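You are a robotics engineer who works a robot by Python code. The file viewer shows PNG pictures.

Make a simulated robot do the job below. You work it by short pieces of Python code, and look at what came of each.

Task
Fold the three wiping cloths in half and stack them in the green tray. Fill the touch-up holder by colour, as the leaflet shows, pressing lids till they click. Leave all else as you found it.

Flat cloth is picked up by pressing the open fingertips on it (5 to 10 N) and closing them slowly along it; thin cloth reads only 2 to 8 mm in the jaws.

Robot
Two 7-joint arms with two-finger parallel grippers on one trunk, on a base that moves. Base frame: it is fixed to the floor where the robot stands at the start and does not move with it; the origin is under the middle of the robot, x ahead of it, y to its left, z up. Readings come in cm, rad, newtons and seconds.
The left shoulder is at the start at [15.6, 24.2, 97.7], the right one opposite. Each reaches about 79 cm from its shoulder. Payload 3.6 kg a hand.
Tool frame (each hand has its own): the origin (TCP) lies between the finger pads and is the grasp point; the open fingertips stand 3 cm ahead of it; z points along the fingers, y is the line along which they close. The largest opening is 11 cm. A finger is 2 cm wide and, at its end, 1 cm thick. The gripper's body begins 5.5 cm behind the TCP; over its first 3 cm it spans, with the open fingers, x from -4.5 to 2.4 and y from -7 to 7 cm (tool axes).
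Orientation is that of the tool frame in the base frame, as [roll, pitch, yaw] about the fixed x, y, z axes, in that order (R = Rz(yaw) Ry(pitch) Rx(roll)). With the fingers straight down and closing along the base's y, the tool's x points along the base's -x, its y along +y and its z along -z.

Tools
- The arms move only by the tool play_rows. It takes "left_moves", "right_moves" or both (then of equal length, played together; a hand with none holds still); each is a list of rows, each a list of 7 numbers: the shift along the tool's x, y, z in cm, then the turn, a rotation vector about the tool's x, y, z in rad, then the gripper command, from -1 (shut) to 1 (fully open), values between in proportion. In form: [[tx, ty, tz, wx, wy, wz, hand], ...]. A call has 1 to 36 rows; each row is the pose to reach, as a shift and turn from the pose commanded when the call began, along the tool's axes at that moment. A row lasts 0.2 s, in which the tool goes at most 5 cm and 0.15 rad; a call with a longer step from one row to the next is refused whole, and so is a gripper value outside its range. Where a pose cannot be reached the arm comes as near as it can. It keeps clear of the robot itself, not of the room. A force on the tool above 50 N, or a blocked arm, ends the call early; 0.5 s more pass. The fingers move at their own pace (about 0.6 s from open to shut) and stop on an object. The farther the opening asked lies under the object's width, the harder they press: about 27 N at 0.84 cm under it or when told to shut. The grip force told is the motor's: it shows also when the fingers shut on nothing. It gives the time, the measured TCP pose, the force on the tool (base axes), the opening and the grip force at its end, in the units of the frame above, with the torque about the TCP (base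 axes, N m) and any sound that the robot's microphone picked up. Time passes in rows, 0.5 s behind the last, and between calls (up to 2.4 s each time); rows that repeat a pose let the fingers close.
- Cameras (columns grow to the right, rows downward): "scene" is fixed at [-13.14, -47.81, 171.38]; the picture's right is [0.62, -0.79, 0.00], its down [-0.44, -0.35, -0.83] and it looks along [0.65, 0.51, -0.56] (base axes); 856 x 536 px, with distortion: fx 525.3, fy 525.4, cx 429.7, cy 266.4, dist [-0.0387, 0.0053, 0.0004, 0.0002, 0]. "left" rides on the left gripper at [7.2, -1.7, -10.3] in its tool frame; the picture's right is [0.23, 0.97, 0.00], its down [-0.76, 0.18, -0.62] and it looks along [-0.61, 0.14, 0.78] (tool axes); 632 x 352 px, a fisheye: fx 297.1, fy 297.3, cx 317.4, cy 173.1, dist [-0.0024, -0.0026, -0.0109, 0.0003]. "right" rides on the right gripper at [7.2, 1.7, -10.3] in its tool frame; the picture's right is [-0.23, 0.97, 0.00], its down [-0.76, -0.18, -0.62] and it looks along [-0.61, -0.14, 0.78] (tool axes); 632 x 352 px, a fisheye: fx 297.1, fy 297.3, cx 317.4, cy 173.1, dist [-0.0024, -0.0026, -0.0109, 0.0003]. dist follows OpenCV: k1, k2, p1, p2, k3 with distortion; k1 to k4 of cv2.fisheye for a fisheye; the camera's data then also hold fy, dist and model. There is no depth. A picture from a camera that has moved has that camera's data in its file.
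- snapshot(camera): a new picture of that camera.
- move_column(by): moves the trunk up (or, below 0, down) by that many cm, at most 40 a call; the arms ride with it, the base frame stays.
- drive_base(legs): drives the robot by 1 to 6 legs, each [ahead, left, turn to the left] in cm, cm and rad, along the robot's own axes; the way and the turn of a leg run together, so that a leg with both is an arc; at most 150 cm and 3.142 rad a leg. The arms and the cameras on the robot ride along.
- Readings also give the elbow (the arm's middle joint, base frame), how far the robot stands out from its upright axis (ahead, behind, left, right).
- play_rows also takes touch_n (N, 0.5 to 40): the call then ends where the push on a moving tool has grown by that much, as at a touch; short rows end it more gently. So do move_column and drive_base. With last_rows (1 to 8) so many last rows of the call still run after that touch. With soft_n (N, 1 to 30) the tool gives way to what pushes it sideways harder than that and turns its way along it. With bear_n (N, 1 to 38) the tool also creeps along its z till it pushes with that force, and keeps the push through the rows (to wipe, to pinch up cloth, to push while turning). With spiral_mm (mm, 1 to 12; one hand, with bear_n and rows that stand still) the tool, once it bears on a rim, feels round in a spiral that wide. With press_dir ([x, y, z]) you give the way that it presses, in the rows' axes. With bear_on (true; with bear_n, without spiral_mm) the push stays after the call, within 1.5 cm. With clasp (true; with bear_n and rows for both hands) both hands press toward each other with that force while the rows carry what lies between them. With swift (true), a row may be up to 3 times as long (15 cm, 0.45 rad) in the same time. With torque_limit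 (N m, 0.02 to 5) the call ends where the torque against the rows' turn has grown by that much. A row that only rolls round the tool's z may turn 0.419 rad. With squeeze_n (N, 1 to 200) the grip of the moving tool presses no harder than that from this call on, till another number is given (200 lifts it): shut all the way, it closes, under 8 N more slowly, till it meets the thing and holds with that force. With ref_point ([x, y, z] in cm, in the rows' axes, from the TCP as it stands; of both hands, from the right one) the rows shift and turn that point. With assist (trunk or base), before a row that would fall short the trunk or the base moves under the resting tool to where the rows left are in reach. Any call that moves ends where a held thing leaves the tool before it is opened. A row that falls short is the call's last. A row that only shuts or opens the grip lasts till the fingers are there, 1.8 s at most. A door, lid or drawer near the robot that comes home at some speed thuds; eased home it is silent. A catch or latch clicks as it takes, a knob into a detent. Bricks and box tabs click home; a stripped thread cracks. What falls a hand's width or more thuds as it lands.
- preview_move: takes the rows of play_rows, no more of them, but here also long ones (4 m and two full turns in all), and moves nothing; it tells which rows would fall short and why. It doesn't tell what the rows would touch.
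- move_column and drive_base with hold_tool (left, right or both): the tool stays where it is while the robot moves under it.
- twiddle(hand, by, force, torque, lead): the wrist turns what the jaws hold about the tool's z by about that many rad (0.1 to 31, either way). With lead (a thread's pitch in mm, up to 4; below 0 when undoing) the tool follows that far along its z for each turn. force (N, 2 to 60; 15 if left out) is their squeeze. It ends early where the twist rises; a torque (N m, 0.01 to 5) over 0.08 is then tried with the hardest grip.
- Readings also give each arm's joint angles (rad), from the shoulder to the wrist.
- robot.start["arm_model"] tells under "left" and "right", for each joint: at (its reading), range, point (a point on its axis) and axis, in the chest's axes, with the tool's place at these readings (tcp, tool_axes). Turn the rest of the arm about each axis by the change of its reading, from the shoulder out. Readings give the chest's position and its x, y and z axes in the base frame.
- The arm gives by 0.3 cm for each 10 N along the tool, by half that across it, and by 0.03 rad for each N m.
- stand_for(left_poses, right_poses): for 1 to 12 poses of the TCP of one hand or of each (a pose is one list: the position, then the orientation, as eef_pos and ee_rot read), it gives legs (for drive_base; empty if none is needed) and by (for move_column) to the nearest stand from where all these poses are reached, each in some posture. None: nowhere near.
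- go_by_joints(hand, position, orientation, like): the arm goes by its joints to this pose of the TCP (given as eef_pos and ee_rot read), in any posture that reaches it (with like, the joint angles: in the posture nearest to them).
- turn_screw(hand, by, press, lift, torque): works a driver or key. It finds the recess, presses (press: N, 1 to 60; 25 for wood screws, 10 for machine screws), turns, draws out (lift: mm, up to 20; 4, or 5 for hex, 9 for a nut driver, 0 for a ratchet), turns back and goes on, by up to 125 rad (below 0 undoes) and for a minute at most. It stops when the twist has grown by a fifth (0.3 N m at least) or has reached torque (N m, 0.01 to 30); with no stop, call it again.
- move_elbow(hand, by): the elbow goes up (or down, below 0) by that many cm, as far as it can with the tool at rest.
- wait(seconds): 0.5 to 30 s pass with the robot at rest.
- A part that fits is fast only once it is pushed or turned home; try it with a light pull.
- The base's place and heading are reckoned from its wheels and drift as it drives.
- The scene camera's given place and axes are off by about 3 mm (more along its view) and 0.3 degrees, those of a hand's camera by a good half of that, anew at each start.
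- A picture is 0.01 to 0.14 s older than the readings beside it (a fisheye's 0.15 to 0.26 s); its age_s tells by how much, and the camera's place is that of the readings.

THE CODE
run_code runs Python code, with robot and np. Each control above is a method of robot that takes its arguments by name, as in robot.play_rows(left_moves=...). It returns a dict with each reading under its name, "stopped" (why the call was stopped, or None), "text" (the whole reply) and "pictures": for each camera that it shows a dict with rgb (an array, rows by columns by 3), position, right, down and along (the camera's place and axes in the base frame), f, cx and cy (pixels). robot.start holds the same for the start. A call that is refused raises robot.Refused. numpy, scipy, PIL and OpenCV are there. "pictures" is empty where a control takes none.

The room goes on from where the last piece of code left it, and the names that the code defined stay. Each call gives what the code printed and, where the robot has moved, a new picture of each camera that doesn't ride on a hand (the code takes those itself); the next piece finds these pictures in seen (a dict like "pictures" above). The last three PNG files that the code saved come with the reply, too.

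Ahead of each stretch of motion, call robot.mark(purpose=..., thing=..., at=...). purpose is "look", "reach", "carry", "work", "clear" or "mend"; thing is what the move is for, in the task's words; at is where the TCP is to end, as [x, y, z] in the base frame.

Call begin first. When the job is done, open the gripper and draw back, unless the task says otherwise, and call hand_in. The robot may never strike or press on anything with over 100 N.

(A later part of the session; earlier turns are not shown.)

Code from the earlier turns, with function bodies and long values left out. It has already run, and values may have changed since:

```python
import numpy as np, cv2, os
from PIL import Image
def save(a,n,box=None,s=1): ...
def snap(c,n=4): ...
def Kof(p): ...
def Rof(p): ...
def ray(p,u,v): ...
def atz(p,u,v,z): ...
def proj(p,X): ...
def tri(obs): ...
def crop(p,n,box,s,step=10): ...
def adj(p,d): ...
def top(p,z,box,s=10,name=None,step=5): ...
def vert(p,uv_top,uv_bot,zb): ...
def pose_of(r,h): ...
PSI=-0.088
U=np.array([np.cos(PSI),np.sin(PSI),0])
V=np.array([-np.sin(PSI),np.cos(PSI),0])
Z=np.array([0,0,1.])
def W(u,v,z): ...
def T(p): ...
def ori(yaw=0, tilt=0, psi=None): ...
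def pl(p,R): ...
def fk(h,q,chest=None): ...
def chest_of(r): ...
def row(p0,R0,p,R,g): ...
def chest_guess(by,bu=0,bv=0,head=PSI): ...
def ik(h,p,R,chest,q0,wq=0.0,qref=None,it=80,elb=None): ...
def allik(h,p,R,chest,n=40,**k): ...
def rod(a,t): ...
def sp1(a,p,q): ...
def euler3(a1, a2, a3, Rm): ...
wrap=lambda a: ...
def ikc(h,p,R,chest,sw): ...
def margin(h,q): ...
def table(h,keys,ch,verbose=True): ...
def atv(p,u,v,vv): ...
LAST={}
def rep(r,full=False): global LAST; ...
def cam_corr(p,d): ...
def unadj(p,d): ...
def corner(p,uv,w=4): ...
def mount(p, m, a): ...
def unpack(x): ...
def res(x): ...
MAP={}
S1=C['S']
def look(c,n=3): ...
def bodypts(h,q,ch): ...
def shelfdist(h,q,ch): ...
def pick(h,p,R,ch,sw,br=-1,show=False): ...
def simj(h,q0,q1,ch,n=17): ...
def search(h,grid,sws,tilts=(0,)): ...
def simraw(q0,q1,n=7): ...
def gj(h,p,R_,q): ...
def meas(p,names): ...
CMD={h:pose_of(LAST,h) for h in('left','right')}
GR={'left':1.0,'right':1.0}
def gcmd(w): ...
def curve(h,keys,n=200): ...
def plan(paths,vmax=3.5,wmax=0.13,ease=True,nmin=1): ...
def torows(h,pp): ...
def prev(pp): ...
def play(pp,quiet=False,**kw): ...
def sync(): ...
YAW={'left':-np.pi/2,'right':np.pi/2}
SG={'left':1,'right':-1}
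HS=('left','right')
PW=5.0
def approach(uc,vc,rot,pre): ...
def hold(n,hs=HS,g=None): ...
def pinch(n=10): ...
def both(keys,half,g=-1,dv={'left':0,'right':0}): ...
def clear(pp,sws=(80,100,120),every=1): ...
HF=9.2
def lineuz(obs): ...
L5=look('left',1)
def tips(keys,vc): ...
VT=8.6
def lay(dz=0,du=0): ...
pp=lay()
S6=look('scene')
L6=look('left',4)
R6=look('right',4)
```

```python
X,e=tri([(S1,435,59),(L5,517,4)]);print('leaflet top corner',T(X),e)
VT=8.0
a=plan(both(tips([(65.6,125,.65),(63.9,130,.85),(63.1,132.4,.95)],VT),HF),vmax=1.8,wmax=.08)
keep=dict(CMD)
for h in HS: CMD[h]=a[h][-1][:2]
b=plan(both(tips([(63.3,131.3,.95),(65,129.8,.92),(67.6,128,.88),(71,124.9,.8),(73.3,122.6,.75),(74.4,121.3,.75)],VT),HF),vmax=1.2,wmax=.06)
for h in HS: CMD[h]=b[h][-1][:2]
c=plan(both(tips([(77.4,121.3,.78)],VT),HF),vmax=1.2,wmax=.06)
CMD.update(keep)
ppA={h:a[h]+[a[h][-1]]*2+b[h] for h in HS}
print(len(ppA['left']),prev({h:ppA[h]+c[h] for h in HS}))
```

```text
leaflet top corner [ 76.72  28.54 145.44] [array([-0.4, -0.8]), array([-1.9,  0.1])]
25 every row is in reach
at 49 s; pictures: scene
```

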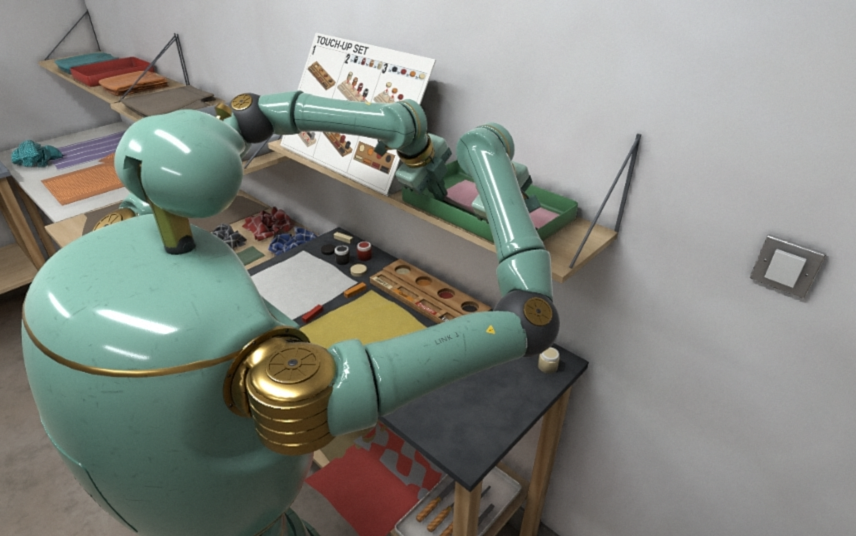

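```python
for h in HS: CMD[h]=a[h][-1][:2]
b=plan(both(tips([(63.3,131.3,.95),(65,129.8,.92),(67.6,128,.85),(71,124.9,.75),(73.3,122.6,.69),(74.4,121.3,.68)],VT),HF),vmax=1.2,wmax=.06)
for h in HS: CMD[h]=b[h][-1][:2]
c=plan(both(tips([(77.2,121.3,.72)],VT),HF),vmax=1.2,wmax=.06)
CMD.update(keep)
ppA={h:a[h]+[a[h][-1]]*2+b[h] for h in HS}
tx=prev({h:ppA[h]+c[h] for h in HS});print(tx)
if tx.startswith('every'):
    robot.mark(purpose='mend',thing='pink wiping cloth',at=ppA['left'][-1][0].tolist())
    r=play(ppA)
    L6=look('left',3);R6=look('right',3);S6=look('scene');save(L6,'l.png',s=2);save(R6,'r.png',s=2);crop(S6,'s.png',(350,60,650,290),4,20)
```

```text
every row is in reach
t 54.7 stopped: None
   left joints allow a turn about the tool's z of : [2.793, -3.491]
   right joints allow a turn about the tool's z of : [3.84, -2.793]
  left uvz [ 72.48  17.1  123.72] F [0.2, -0.3, -0.3] w 0.22 g 25.9 q [ 2.08  0.06 -1.83  1.02  1.87 -1.42 -0.15] elb [ 40.72  38.24 136.2 ]
  right uvz [ 72.61  -1.26 123.57] F [-0.7, -2.2, 1.4] w 0.21 g 27.1 q [ 1.6   0.36 -0.94  1.29  1.47 -1.98 -0.23] elb [ 41.82 -17.9  123.88]
at 55 s; pictures: scene, l.png, r.png, s.png
```

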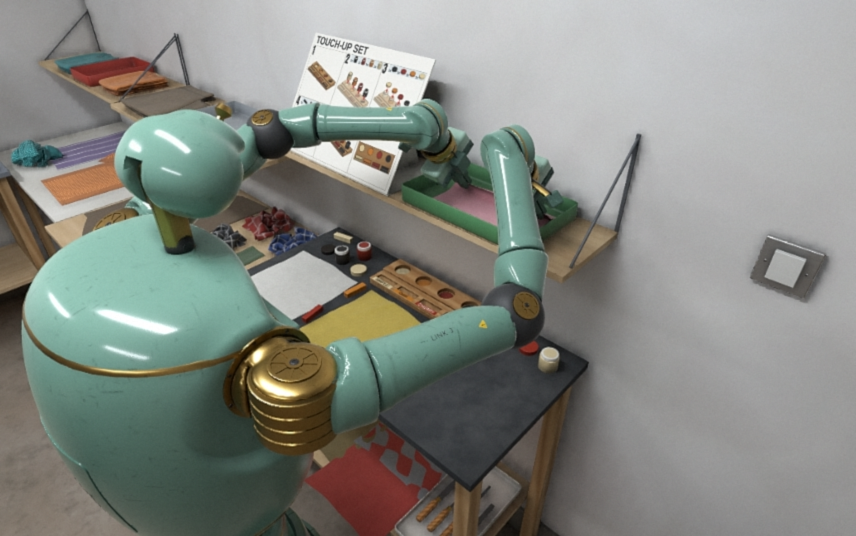

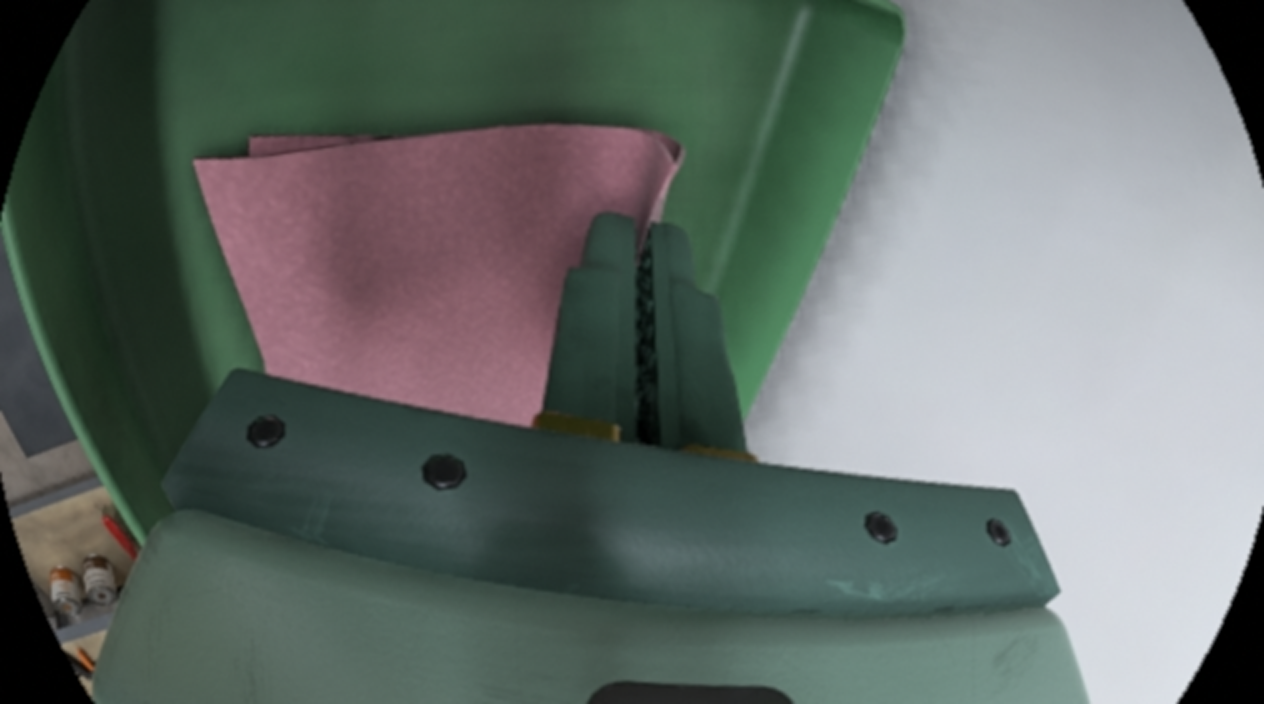

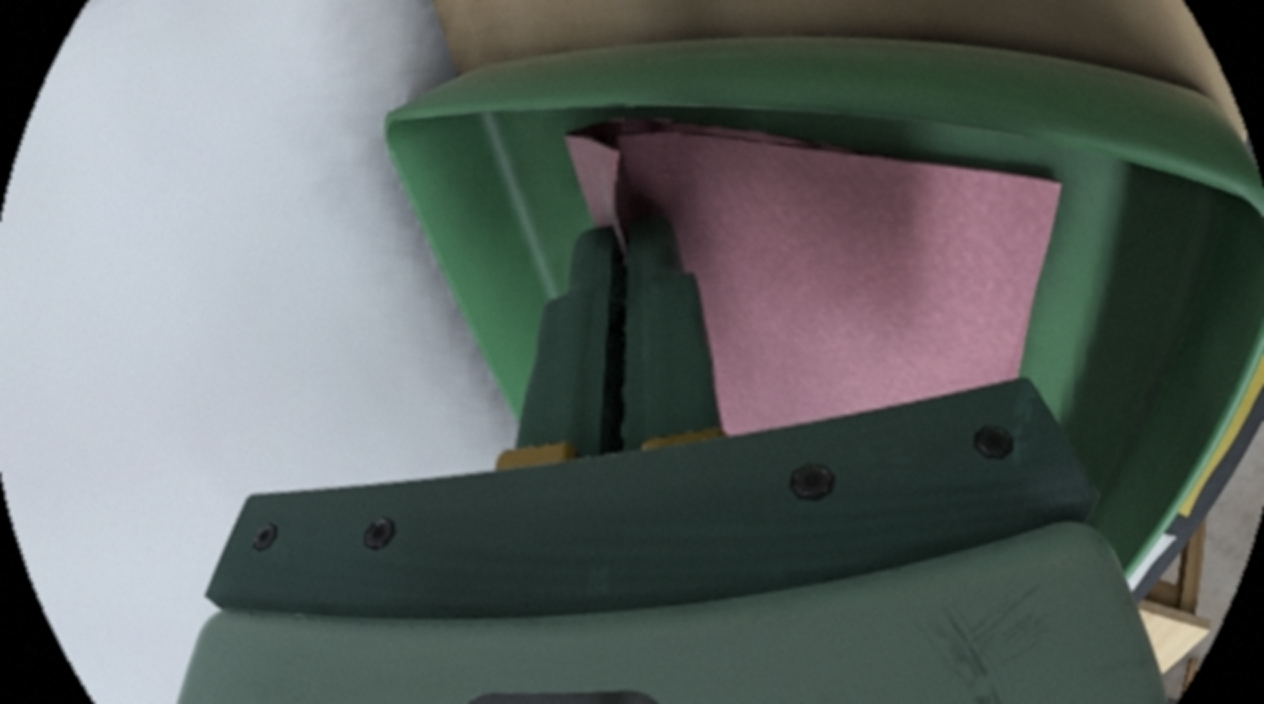

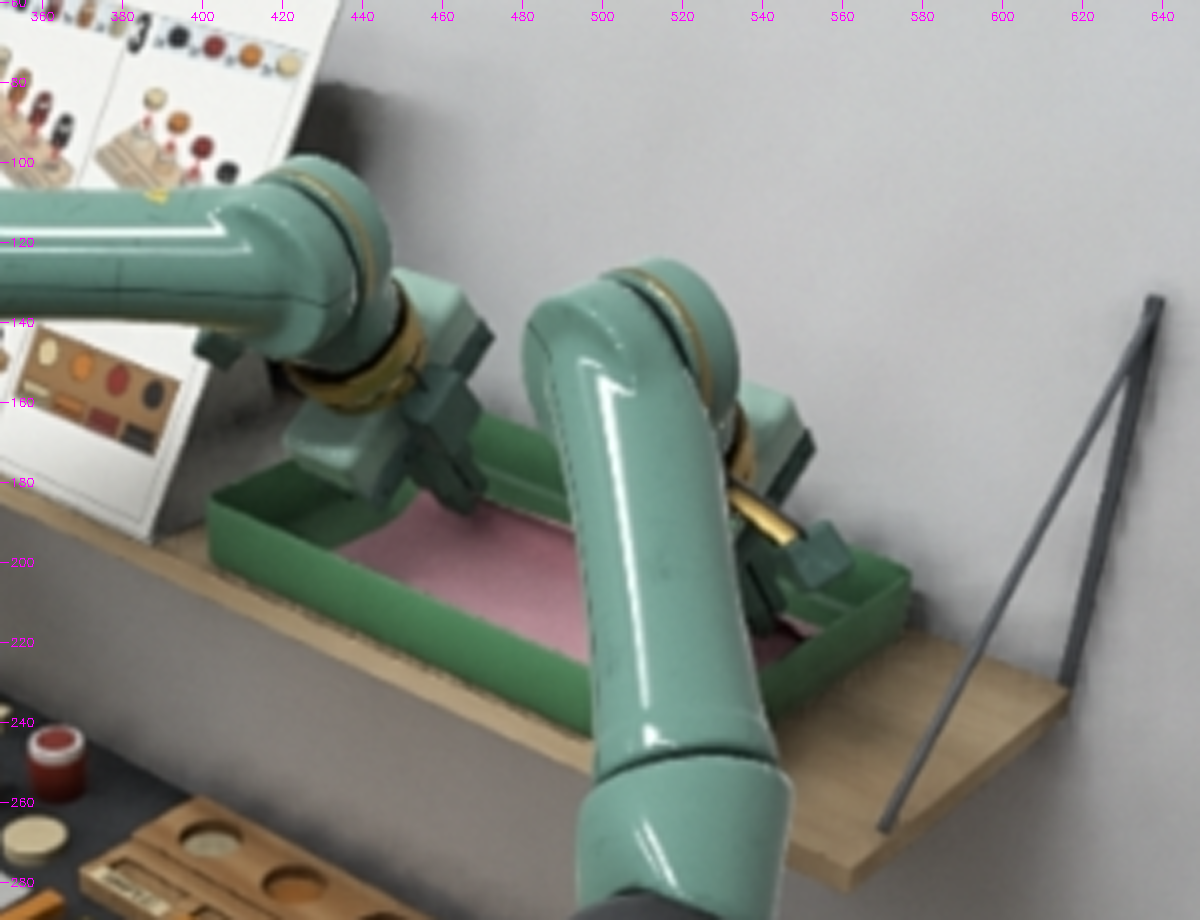

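```python
print([T(atz(L6,*uv,119.3)) for uv in [(96.5,79.5),(124.5,68),(341,75)]],[T(atz(R6,*uv,119.3)) for uv in [(530.5,91),(283,67)]])
crop(L6,'l.png',(80,30,380,150),4,20);crop(R6,'r.png',(260,30,560,150),4,20)
```

```text
[array([ 64.62,  20.13, 119.3 ]), array([ 65.77,  20.36, 119.3 ]), array([ 77.5,  18.9, 119.3])] [array([ 64.85,  -3.69, 119.3 ]), array([ 78.15,  -3.54, 119.3 ])]
at 55 s; pictures: l.png, r.png
```

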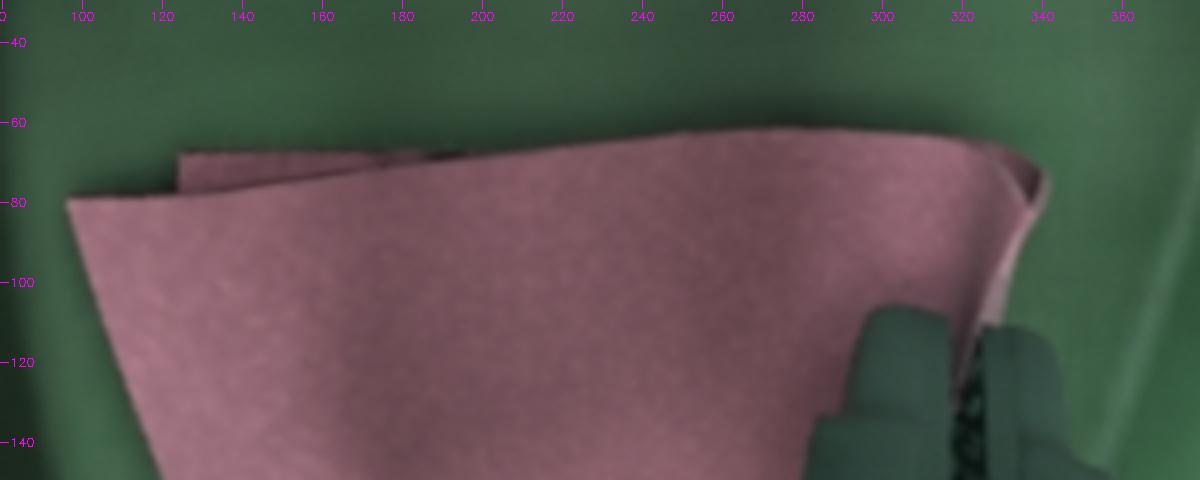

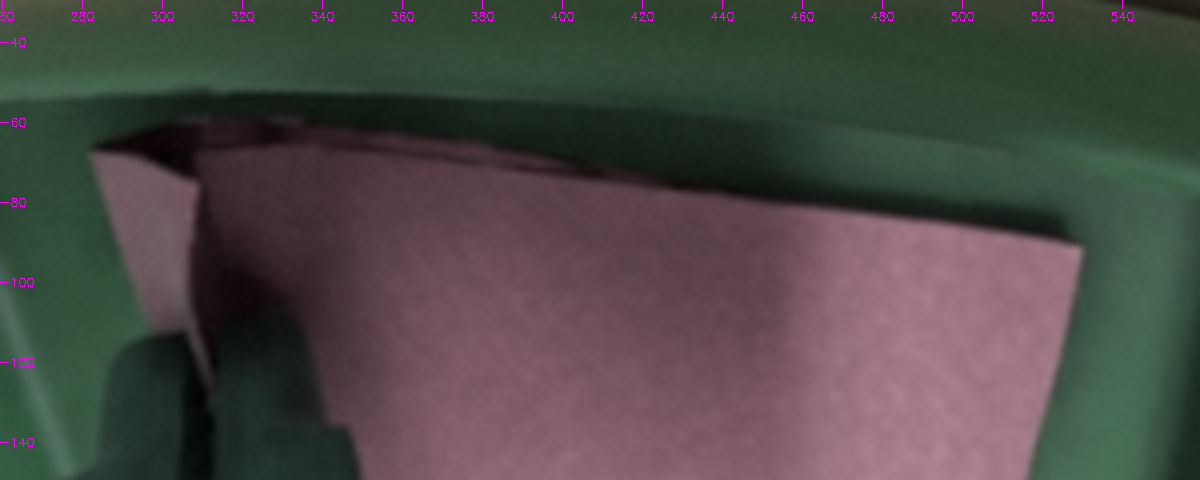

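```python
g=gcmd(1.8)
a=hold(1,g=g)
GR.update({h:g for h in HS})
b=plan(both(tips([(76,121.3,.70),(77.2,121.6,.72),(77.2,124,.74),(73,127.5,.8)],VT),HF,g=g),vmax=1.3,wmax=.06)
pp={h:a[h]+b[h] for h in HS};print(prev(pp))
robot.mark(purpose='clear',thing='pink wiping cloth',at=pp['left'][-1][0].tolist())
r=play(pp)
L7=look('left',3);R7=look('right',3);S7=look('scene');save(L7,'l.png',s=2);save(R7,'r.png',s=2);crop(S7,'s.png',(350,60,650,290),4,20)
```

```text
every row is in reach
t 57.7 stopped: None
   left joints allow a turn about the tool's z of : [2.967, -3.316]
   right joints allow a turn about the tool's z of : [3.142, -2.793]
  left uvz [ 70.86  17.11 129.7 ] F [0.3, -0.1, -0.3] w 1.82 g 0.1 q [ 2.2   0.1  -1.83  1.14  1.84 -1.43 -0.07] elb [ 39.07  39.59 139.69]
  right uvz [ 71.    -1.33 129.52] F [-0.5, -2.9, 1.2] w 1.81 g 0.1 q [ 1.67  0.38 -0.92  1.39  1.49 -2.04 -0.16] elb [ 41.5  -18.63 126.11]
at 58 s; pictures: scene, l.png, r.png, s.png
```

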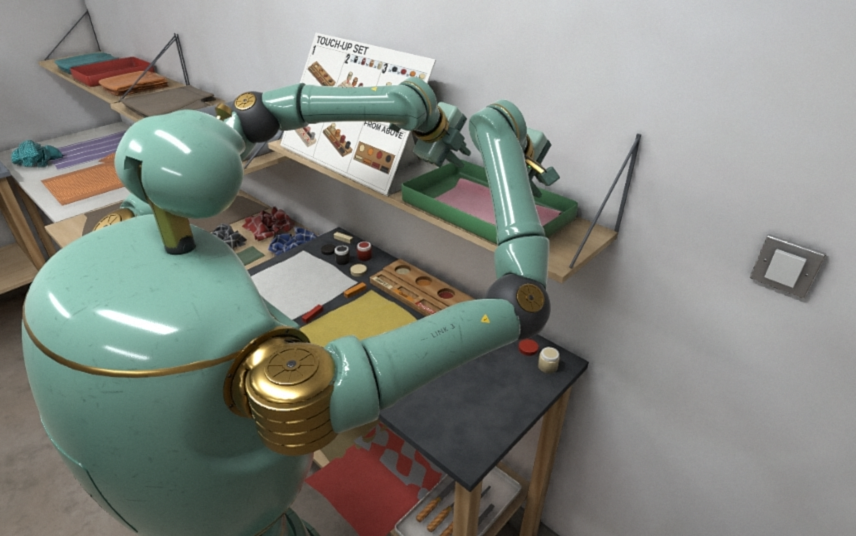

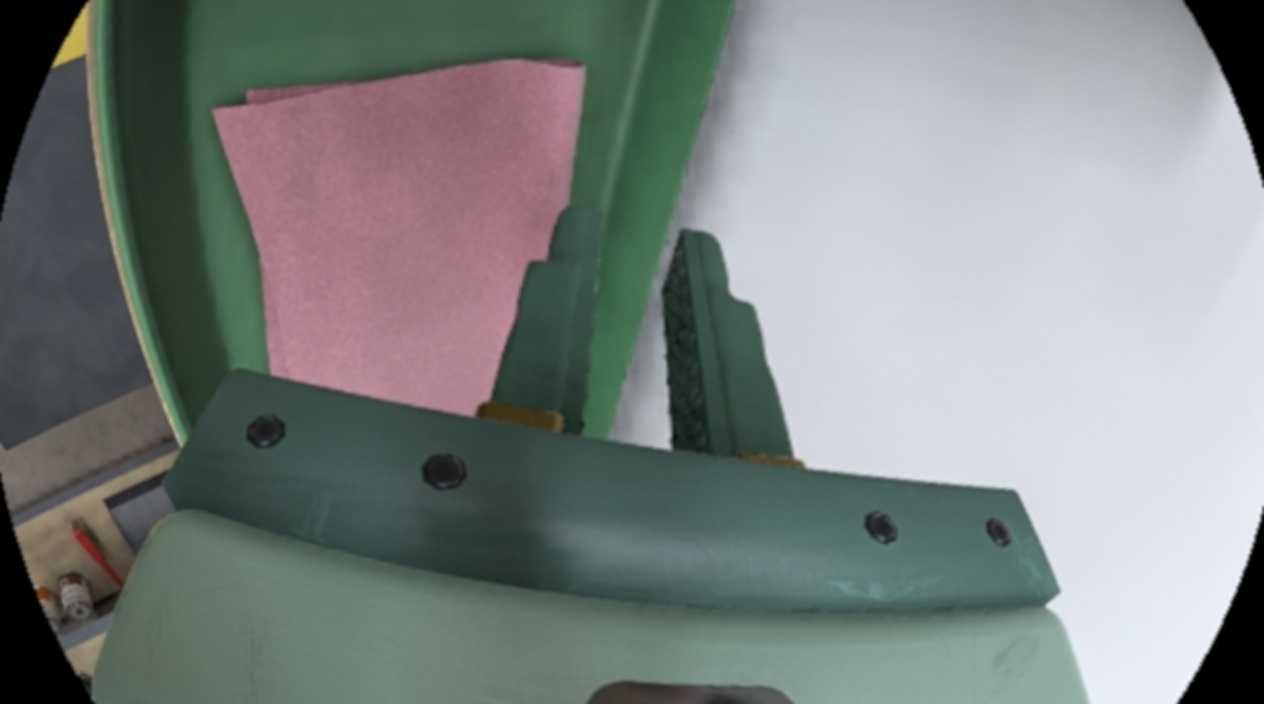

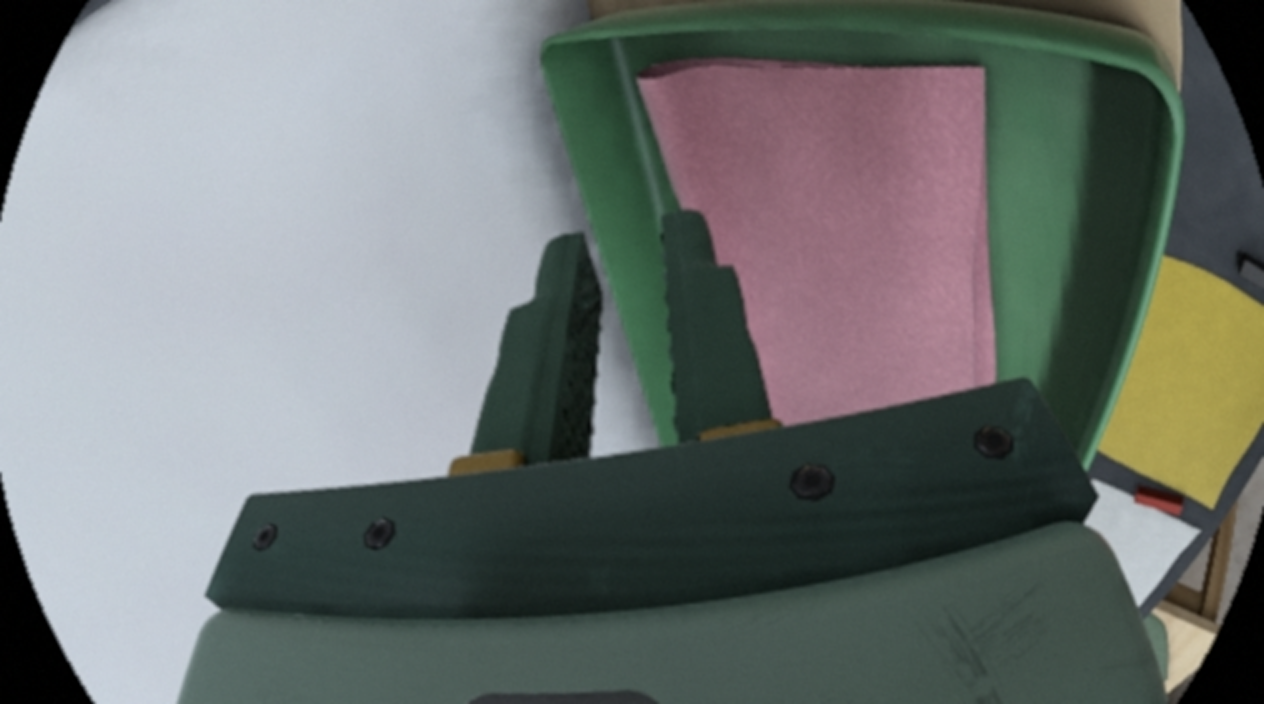

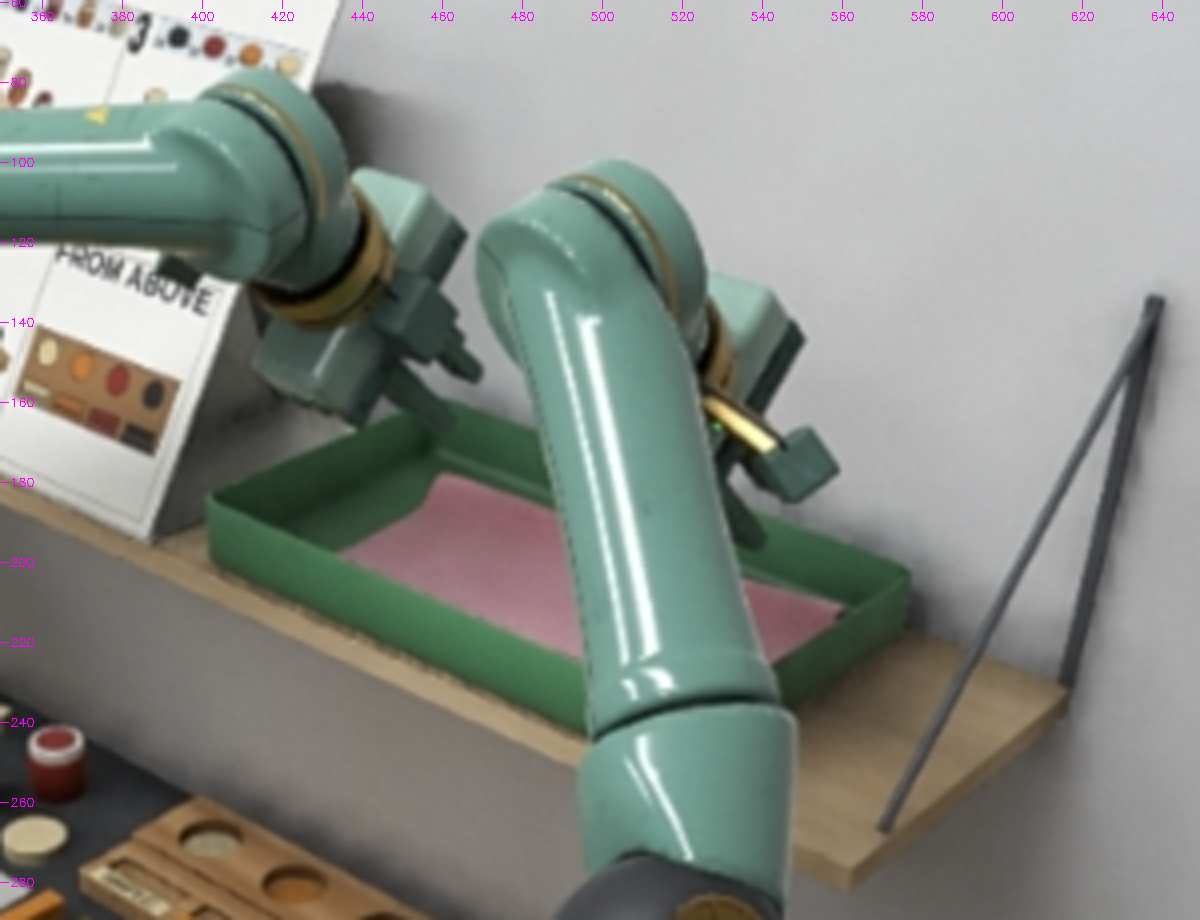

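```python
print([T(atz(L7,*uv,119.4)) for uv in [(106.5,54.5),(123,45),(292,33)]],[T(atz(R7,*uv,119.4)) for uv in [(492,33),(318,39)]])
def topuv(p,z,box,s=20,name=None,step=5):
    u0,u1,v0,v1=box
    UU,VV=np.meshgrid(np.arange(u1,u0,-1/s),np.arange(v1,v0,-1/s),indexing='ij')
    Pw=np.outer(UU.ravel(),U)+np.outer(VV.ravel(),V)+z*Z
    uv=proj(p,Pw).astype(np.float32);c=(Pw-p['position'])@Rof(p).T
    uv[c[:,2]<0.25*np.linalg.norm(c,axis=1)]=-10
    a=cv2.remap(p['rgb'],uv[:,0].reshape(UU.shape),uv[:,1].reshape(UU.shape),cv2.INTER_CUBIC).copy();b=a.copy()
    for x in np.arange(np.ceil(u0/step)*step,u1,step):
        r_=int(round((u1-x)*s));cv2.line(b,(0,r_),(b.shape[1],r_),(0,255,255),1)
        for im in(a,b): cv2.putText(im,'%g'%x,(2,r_-2),0,.45,(255,0,255),1)
    for y in np.arange(np.ceil(v0/step)*step,v1,step):
        r_=int(round((v1-y)*s));cv2.line(b,(r_,0),(r_,b.shape[0]),(0,255,255),1)
        for im in(a,b): cv2.putText(im,'%g'%y,(r_+2,12),0,.45,(255,0,255),1)
    o=cv2.addWeighted(a,.75,b,.25,0)
    if name: Image.fromarray(o).save(name)
    return o
Image.fromarray(np.hstack([topuv(L7,119.5,(60,83,-8,26),20),topuv(R7,119.5,(60,83,-8,26),20)])).save('a.png')
topuv(S1,84.28,(35,72,12,76),20,'b.png')
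```

```text
[array([ 64.7 ,  19.52, 119.4 ]), array([ 65.67,  19.85, 119.4 ]), array([ 77.96,  19.56, 119.4 ])] [array([ 66.7 ,  -4.45, 119.4 ]), array([ 80.56,  -3.29, 119.4 ])]
at 58 s; pictures: a.png, b.png
```

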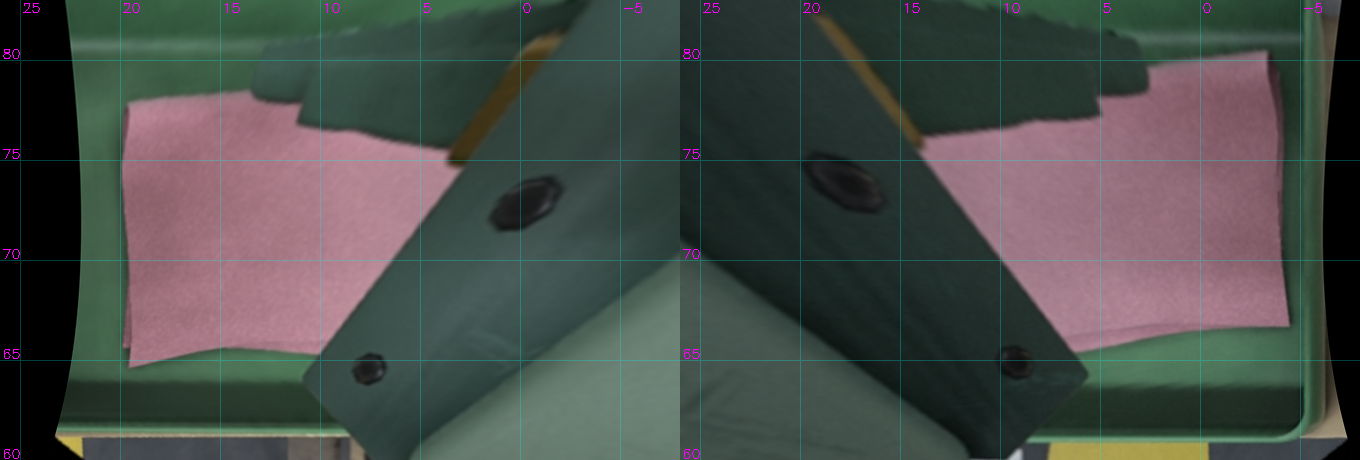

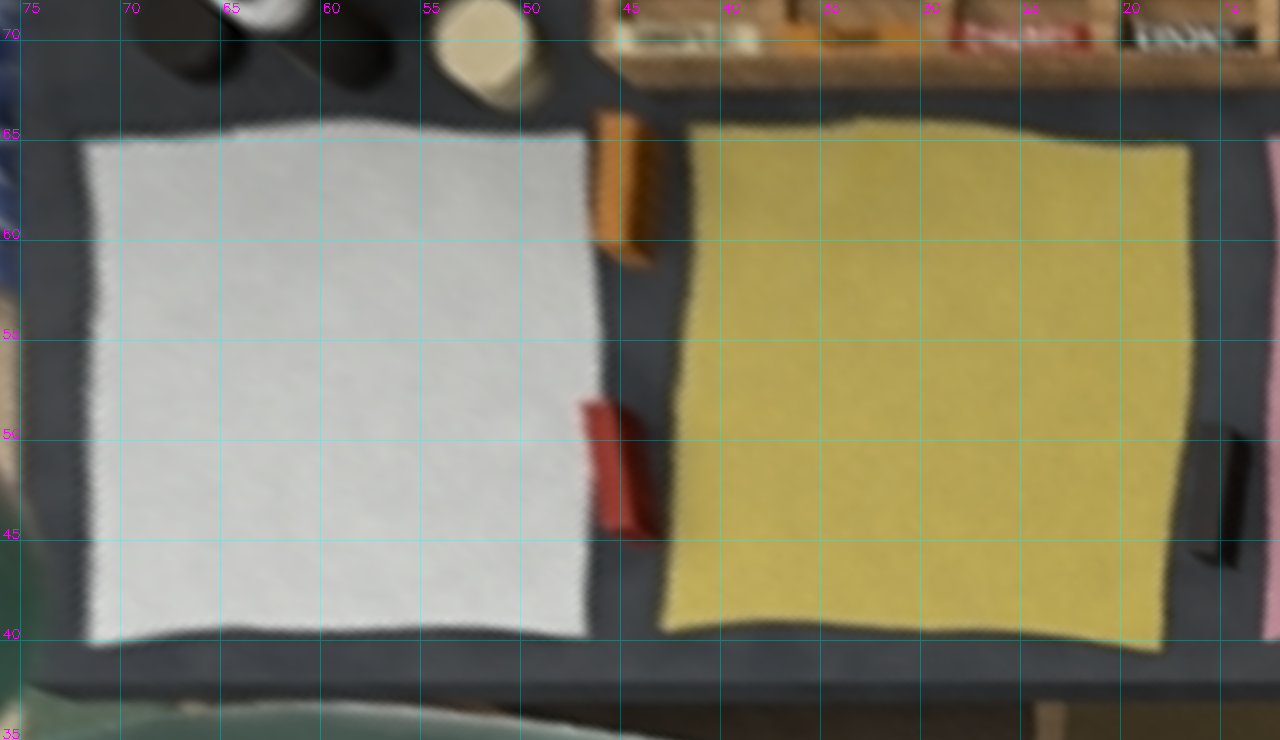

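```python
def pair(keys,half=9.2):
    """keys: (u,v,z,tilt,rot,g) for the midpoint between the hands"""
    out={h:[] for h in HS}
    for u,v,z,tl,ro,g in keys:
        for h in HS:
            out[h].append((W(u-SG[h]*half*np.sin(ro),v+SG[h]*half*np.cos(ro),z),ori(YAW[h],tl,PSI+ro),g))
    return out
def bodypts(h,q,ch,w=5):
    t,Rt,pts,axs=fk(h,q,ch);out=[]
    for f in np.linspace(0,1,6): out.append((pts[3]*(1-f)+pts[5]*f,5.5 if f in(0,1) else 4.5))
    for x in(-4.5,2.4):
        for y in(-7,7):
            for z in(-5.5,-10): out.append((t+Rt@[x,y,z],0))
    for y in (-1,1): out.append((t+Rt@[0,y*(w/2+1),3],0))
    out.append((t+Rt@[8.3,-1.7 if h=='left' else 1.7,-11.8],2.2));out.append((t+Rt@[0,0,-13],4.5))
    return out
g5=gcmd(PW);ro=-0.047
pp=plan(pair([(60,8.3,130,.85,0,GR['left']),(51.5,12,123,.85,0,GR['left']),(49.3,21,108,.55,ro/2,g5),(50.6,28,97,.13,ro,g5),(52.3,29.8,90.5,0,ro,g5)]),vmax=3.8,wmax=.13)
print(len(pp['left']),prev(pp));clear(pp)
```

```text
18 every row is in reach
left [1.6, 1.8, 1.9, 2.6, 5.0, 3.9, 4.3, 4.9, 5.4, 7.0, 7.9, 7.6, 8.1, 7.6, 7.6, 5.6, 5.1, 5.4]
right [1.6, 1.8, 1.9, 2.6, 5.0, 3.9, 4.3, 5.0, 5.7, 7.3, 8.3, 8.0, 8.5, 8.1, 8.4, 6.5, 5.9, 6.0]
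at 58 s; pictures: scene
```

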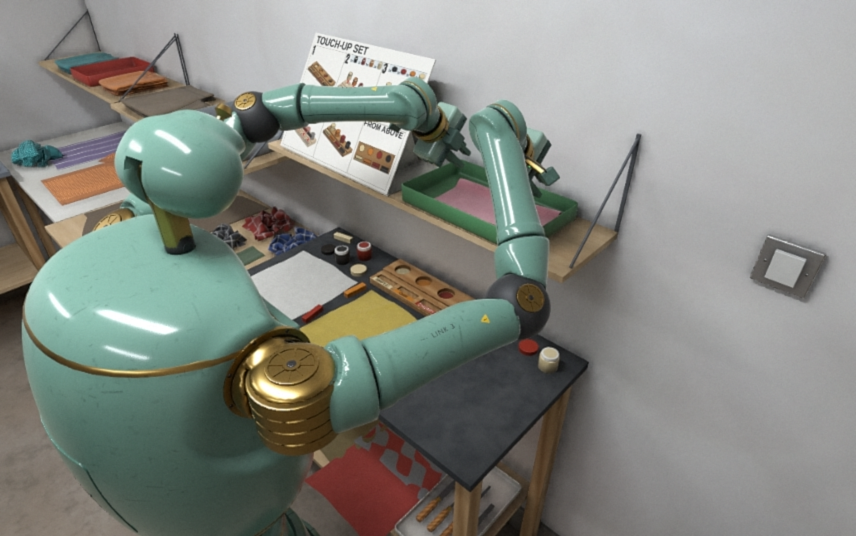

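```python
pp=plan(pair([(60,8.3,131,.85,0,GR['left']),(51.3,12,123.5,.85,0,GR['left']),(49.3,21,108,.55,ro/2,g5),(50.6,28,97,.13,ro,g5),(52.3,29.8,90,0,ro,g5)]),vmax=3.8,wmax=.13)
robot.mark(purpose='reach',thing='yellow wiping cloth',at=W(52.6,39,87.3).tolist())
r=play(pp)
L8=look('left',3);R8=look('right',3);save(L8,'l.png',s=2);save(R8,'r.png',s=2)
def corner2(p,uv):
    q=uv
    for w in (9,5,3):
        q2=corner(p,q,w)
        if q2: q=q2
    return q
def meas(p,names):
    out=[]
    for n in names:
        uv=proj(p,MAP[n])[0];q=corner2(p,uv);X=T(atz(p,*q,MAP[n][2]));out.append(X)
        print(n,'map',T(MAP[n]),'seen',X,np.round(uv,1),np.round(q,1))
    return out
cl=meas(L8,['yellow0','yellow3']);cr=meas(R8,['yellow1','yellow2'])
```

```text
t 61.8 stopped: None
   left joints allow a turn about the tool's z of : [2.793, -3.316]
   right joints allow a turn about the tool's z of : [2.618, -3.316]
  left uvz [52.78 39.13 90.09] F [0.4, -0.2, 0.2] w 5.02 g 0.2 q [ 1.73  0.72 -2.15  1.72  1.86 -1.2  -0.3 ] elb [ 36.76  57.96 124.19]
  right uvz [51.95 20.67 90.  ] F [-0.2, 0.1, 0.0] w 5.04 g 0.0 q [ 1.15 -0.04 -1.34  1.23  1.64 -1.96  0.32] elb [ 39.03  -5.3  109.5 ]
yellow0 map [40.57 42.89 84.28] seen [40.76 43.08 84.28] [124.7  26. ] [127.2  23.1]
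yellow3 map [65.71 41.5  84.28] seen [66.07 41.95 84.28] [507.  112.3] [513.2 108.1]
yellow1 map [39.52 18.1  84.28] seen [39.52 18.58 84.28] [506.4  24.1] [506.7  31.4]
yellow2 map [64.65 16.67 84.29] seen [64.65 16.67 84.29] [123.6 108.4] [123.6 108.4]
at 62 s; pictures: scene, l.png, r.png
```

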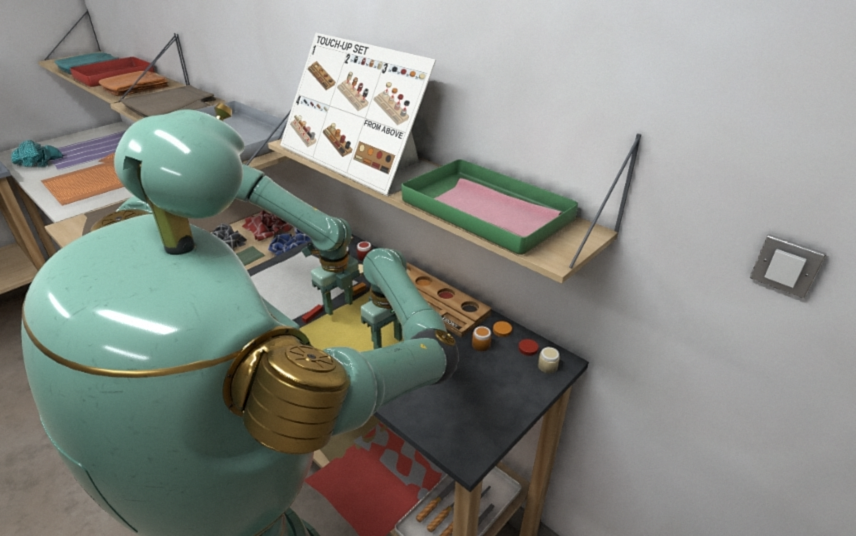

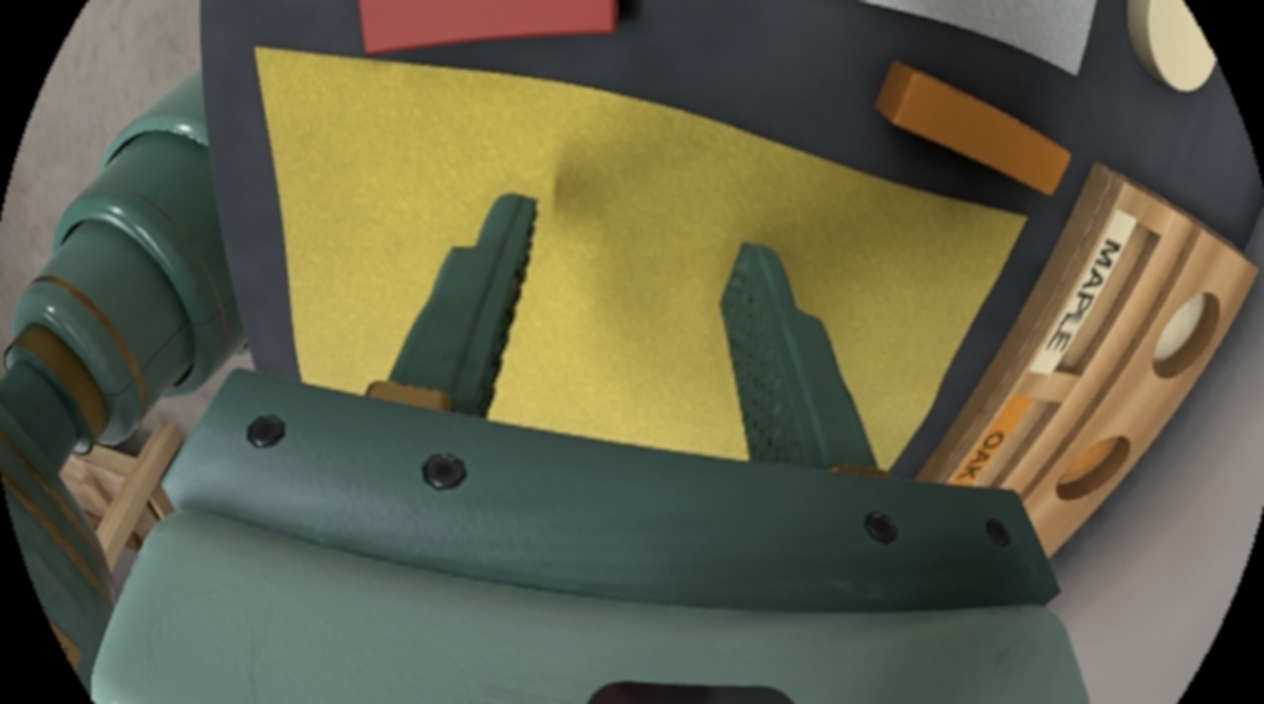

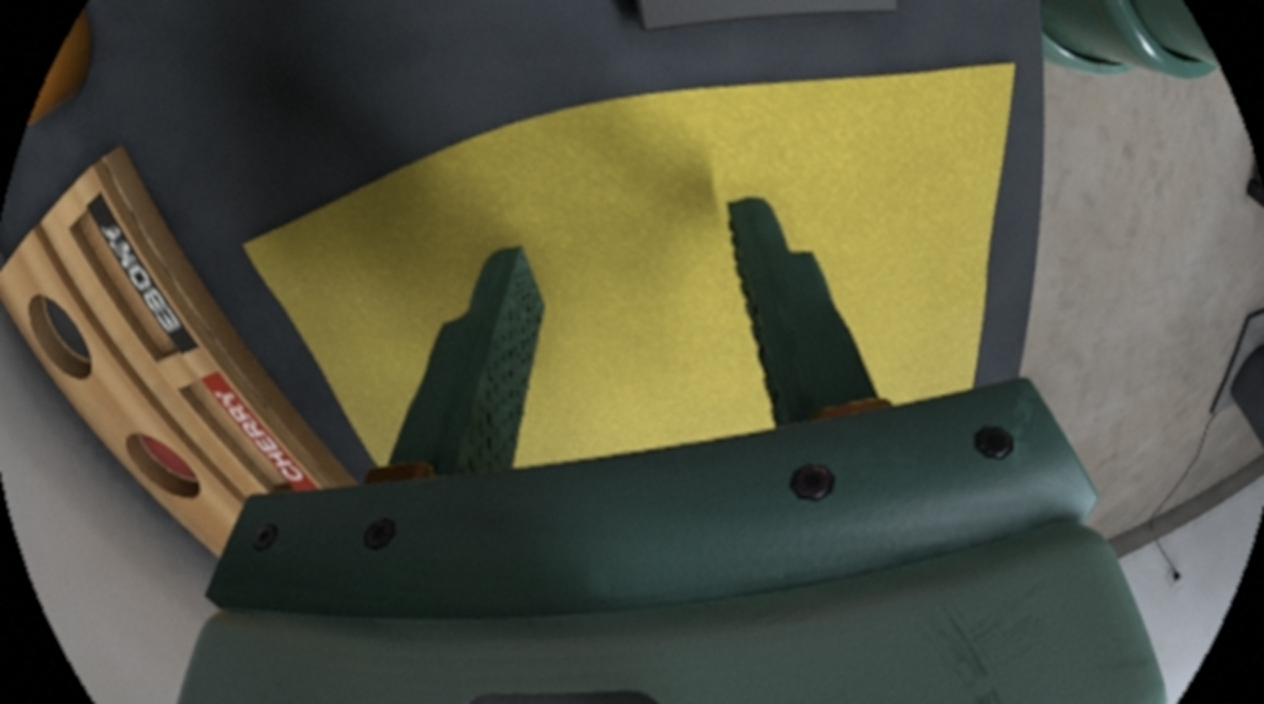

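```python
cr[1]=T(atz(R8,*corner2(R8,(122,122)),84.28));print(cr)
def pinch_targets(cl,cr,off=-0.45,ins=3.2):
    ml=(cl[0]+cl[1])/2;mr=(cr[0]+cr[1])/2;d=(ml-mr);Lg=np.linalg.norm(d);d/=Lg;n=np.array([d[1],-d[0],0])
    pl_=ml-d*ins+n*off;pr_=mr+d*ins+n*off;print('fold line',ml,mr,Lg,'targets',pl_,pr_)
    return {'left':W(pl_[0],pl_[1],87.75),'right':W(pr_[0],pr_[1],87.75)}
def do_pinch(tg,name):
    robot.mark(purpose='reach',thing=name,at=tg['left'].tolist())
    pp={h:[((CMD[h][0]*.35+tg[h]*.65),CMD[h][1],GR[h]),(tg[h],CMD[h][1],GR[h])] for h in HS}
    r=play(pp)
    if r['stopped']: return r
    robot.mark(purpose='work',thing=name,at=(tg['left']-[0,0,.45]).tolist())
    gs=[GR['left']]*5+[gcmd(w) for w in (4.3,3.6,2.9,2.2,1.4,0,0)]
    return play({h:[(CMD[h][0],CMD[h][1],g) for g in gs] for h in HS},bear_n=7)
tg=pinch_targets(cl,cr)
r=do_pinch(tg,'yellow wiping cloth')
L9=look('left',3);R9=look('right',3);save(L9,'l.png',s=2);save(R9,'r.png',s=2)
```

```text
[array([39.52, 18.58, 84.28]), array([65.57, 17.48, 84.28])]
fold line [53.41 42.52 84.28] [52.55 18.03 84.28] 24.500451526451506 targets [52.85 39.33 84.28] [52.21 21.24 84.28]
t 63.2 stopped: None
   left joints allow a turn about the tool's z of : [2.618, -3.316]
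   right joints allow a turn about the tool's z of : [2.793, -3.142]
  left uvz [52.93 39.45 87.91] F [-0.2, -0.2, -0.1] w 5.02 g 0.1 q [ 1.67  0.71 -2.15  1.67  1.82 -1.17 -0.32] elb [ 36.98  57.66 122.82]
  right uvz [52.4  21.32 87.75] F [-0.2, 0.2, 0.0] w 5.04 g 0.1 q [ 1.12 -0.07 -1.34  1.14  1.57 -1.89  0.24] elb [ 38.39  -4.04 108.8 ]
t 71.6 stopped: None
   left_mean force : [-2.2, -0.22, 6.46]
   right_mean force : [1.36, -0.34, 6.62]
   left joints allow a turn about the tool's z of : [2.618, -3.316]
   right joints allow a turn about the tool's z of : [2.793, -3.142]
  left uvz [52.82 39.35 87.27] F [-3.6, -0.3, 7.8] w 0.54 g 3.8 q [ 1.65  0.7  -2.14  1.65  1.81 -1.16 -0.33] elb [ 37.1   57.48 122.28]
  right uvz [52.38 21.36 87.43] F [1.7, 0.2, 6.9] w 0.48 g 2.9 q [ 1.11 -0.08 -1.34  1.13  1.55 -1.88  0.23] elb [ 38.3   -3.95 108.6 ]
at 72 s; pictures: scene, l.png, r.png
```

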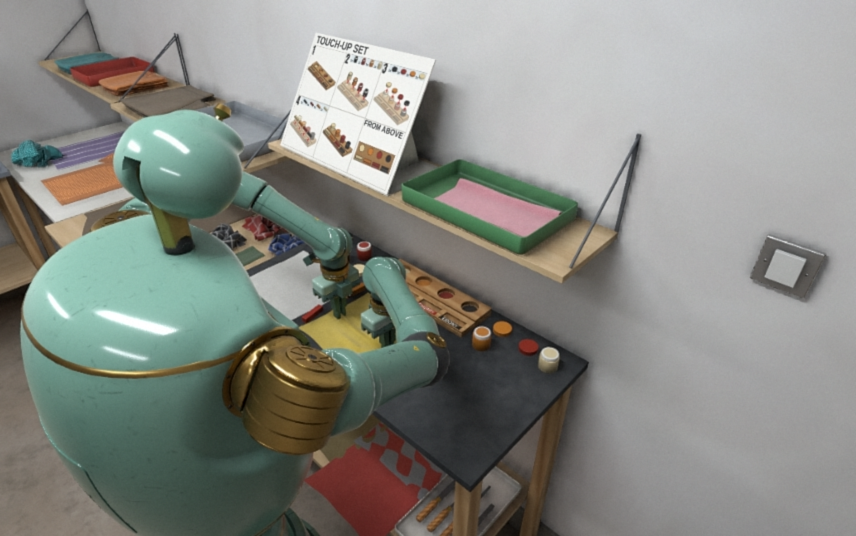

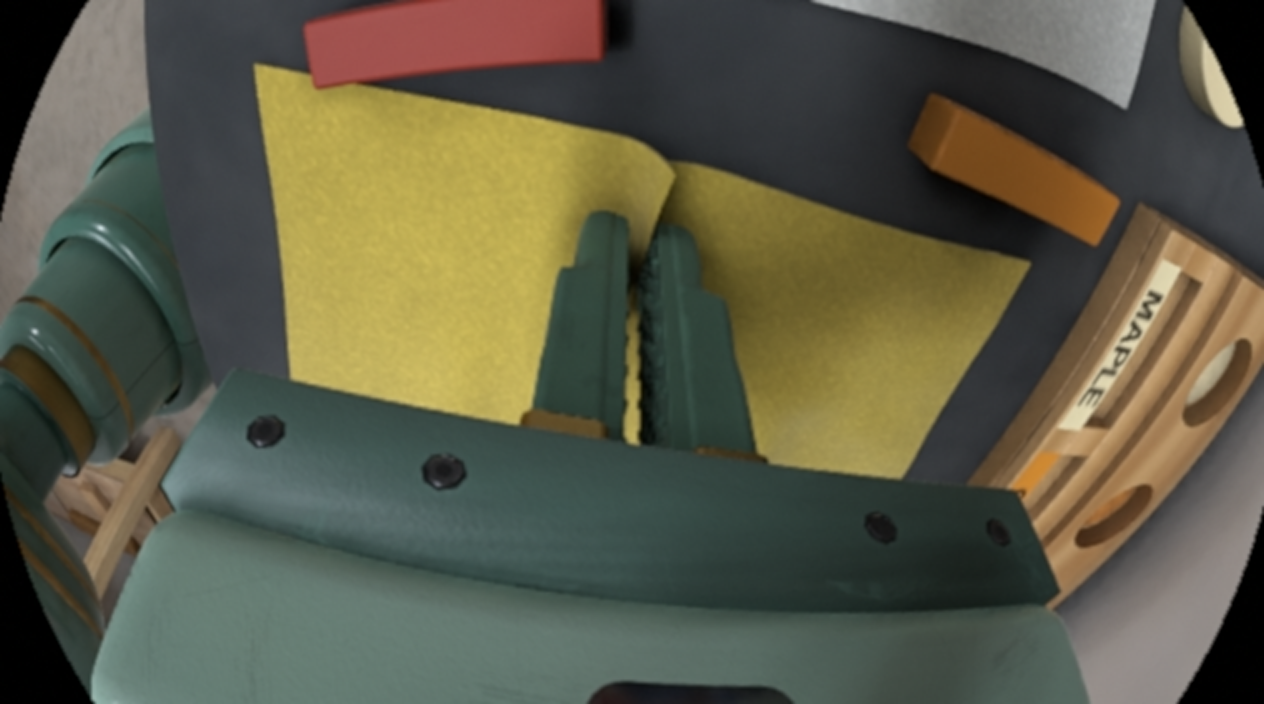

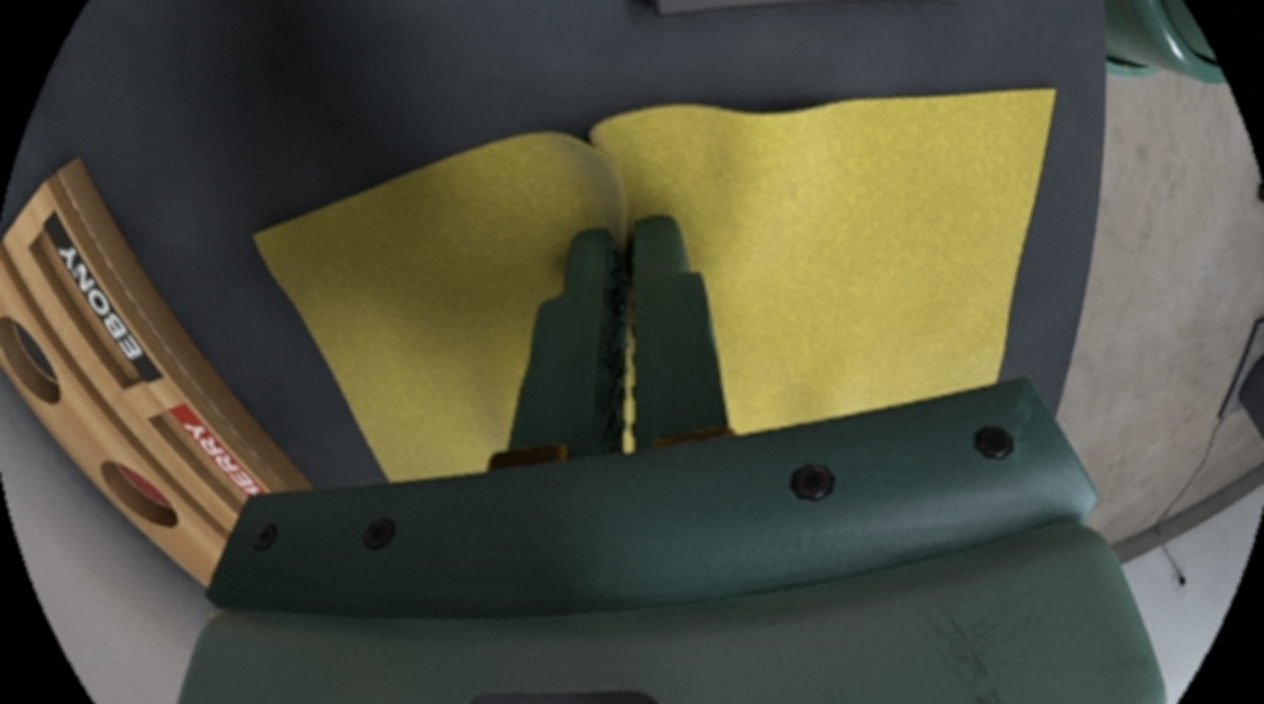

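```python
def halves(p,h,uvs):
    X=[T(atz(p,*corner2(p,uv),84.28)) for uv in uvs];t=T(LAST[h+'_eef_pos'])
    d=X[1]-X[0];d/=np.linalg.norm(d);a=(t-X[0])@d;b=(X[1]-t)@d;print(h,X,'near',round(a,2),'far',round(b,2),'m',round(b-a,2))
halves(L9,'left',[(127,32),(515,131)]);halves(R9,'right',[(528,44),(126,118)])
```

```text
left [array([42.66, 43.47, 84.28]), array([64.49, 41.7 , 84.28])] near 10.46 far 11.44 m 0.98
right [array([40.29, 19.24, 84.28]), array([63.06, 17.37, 84.28])] near 11.88 far 10.97 m -0.91
at 72 s; pictures: none, as the robot has not moved
```

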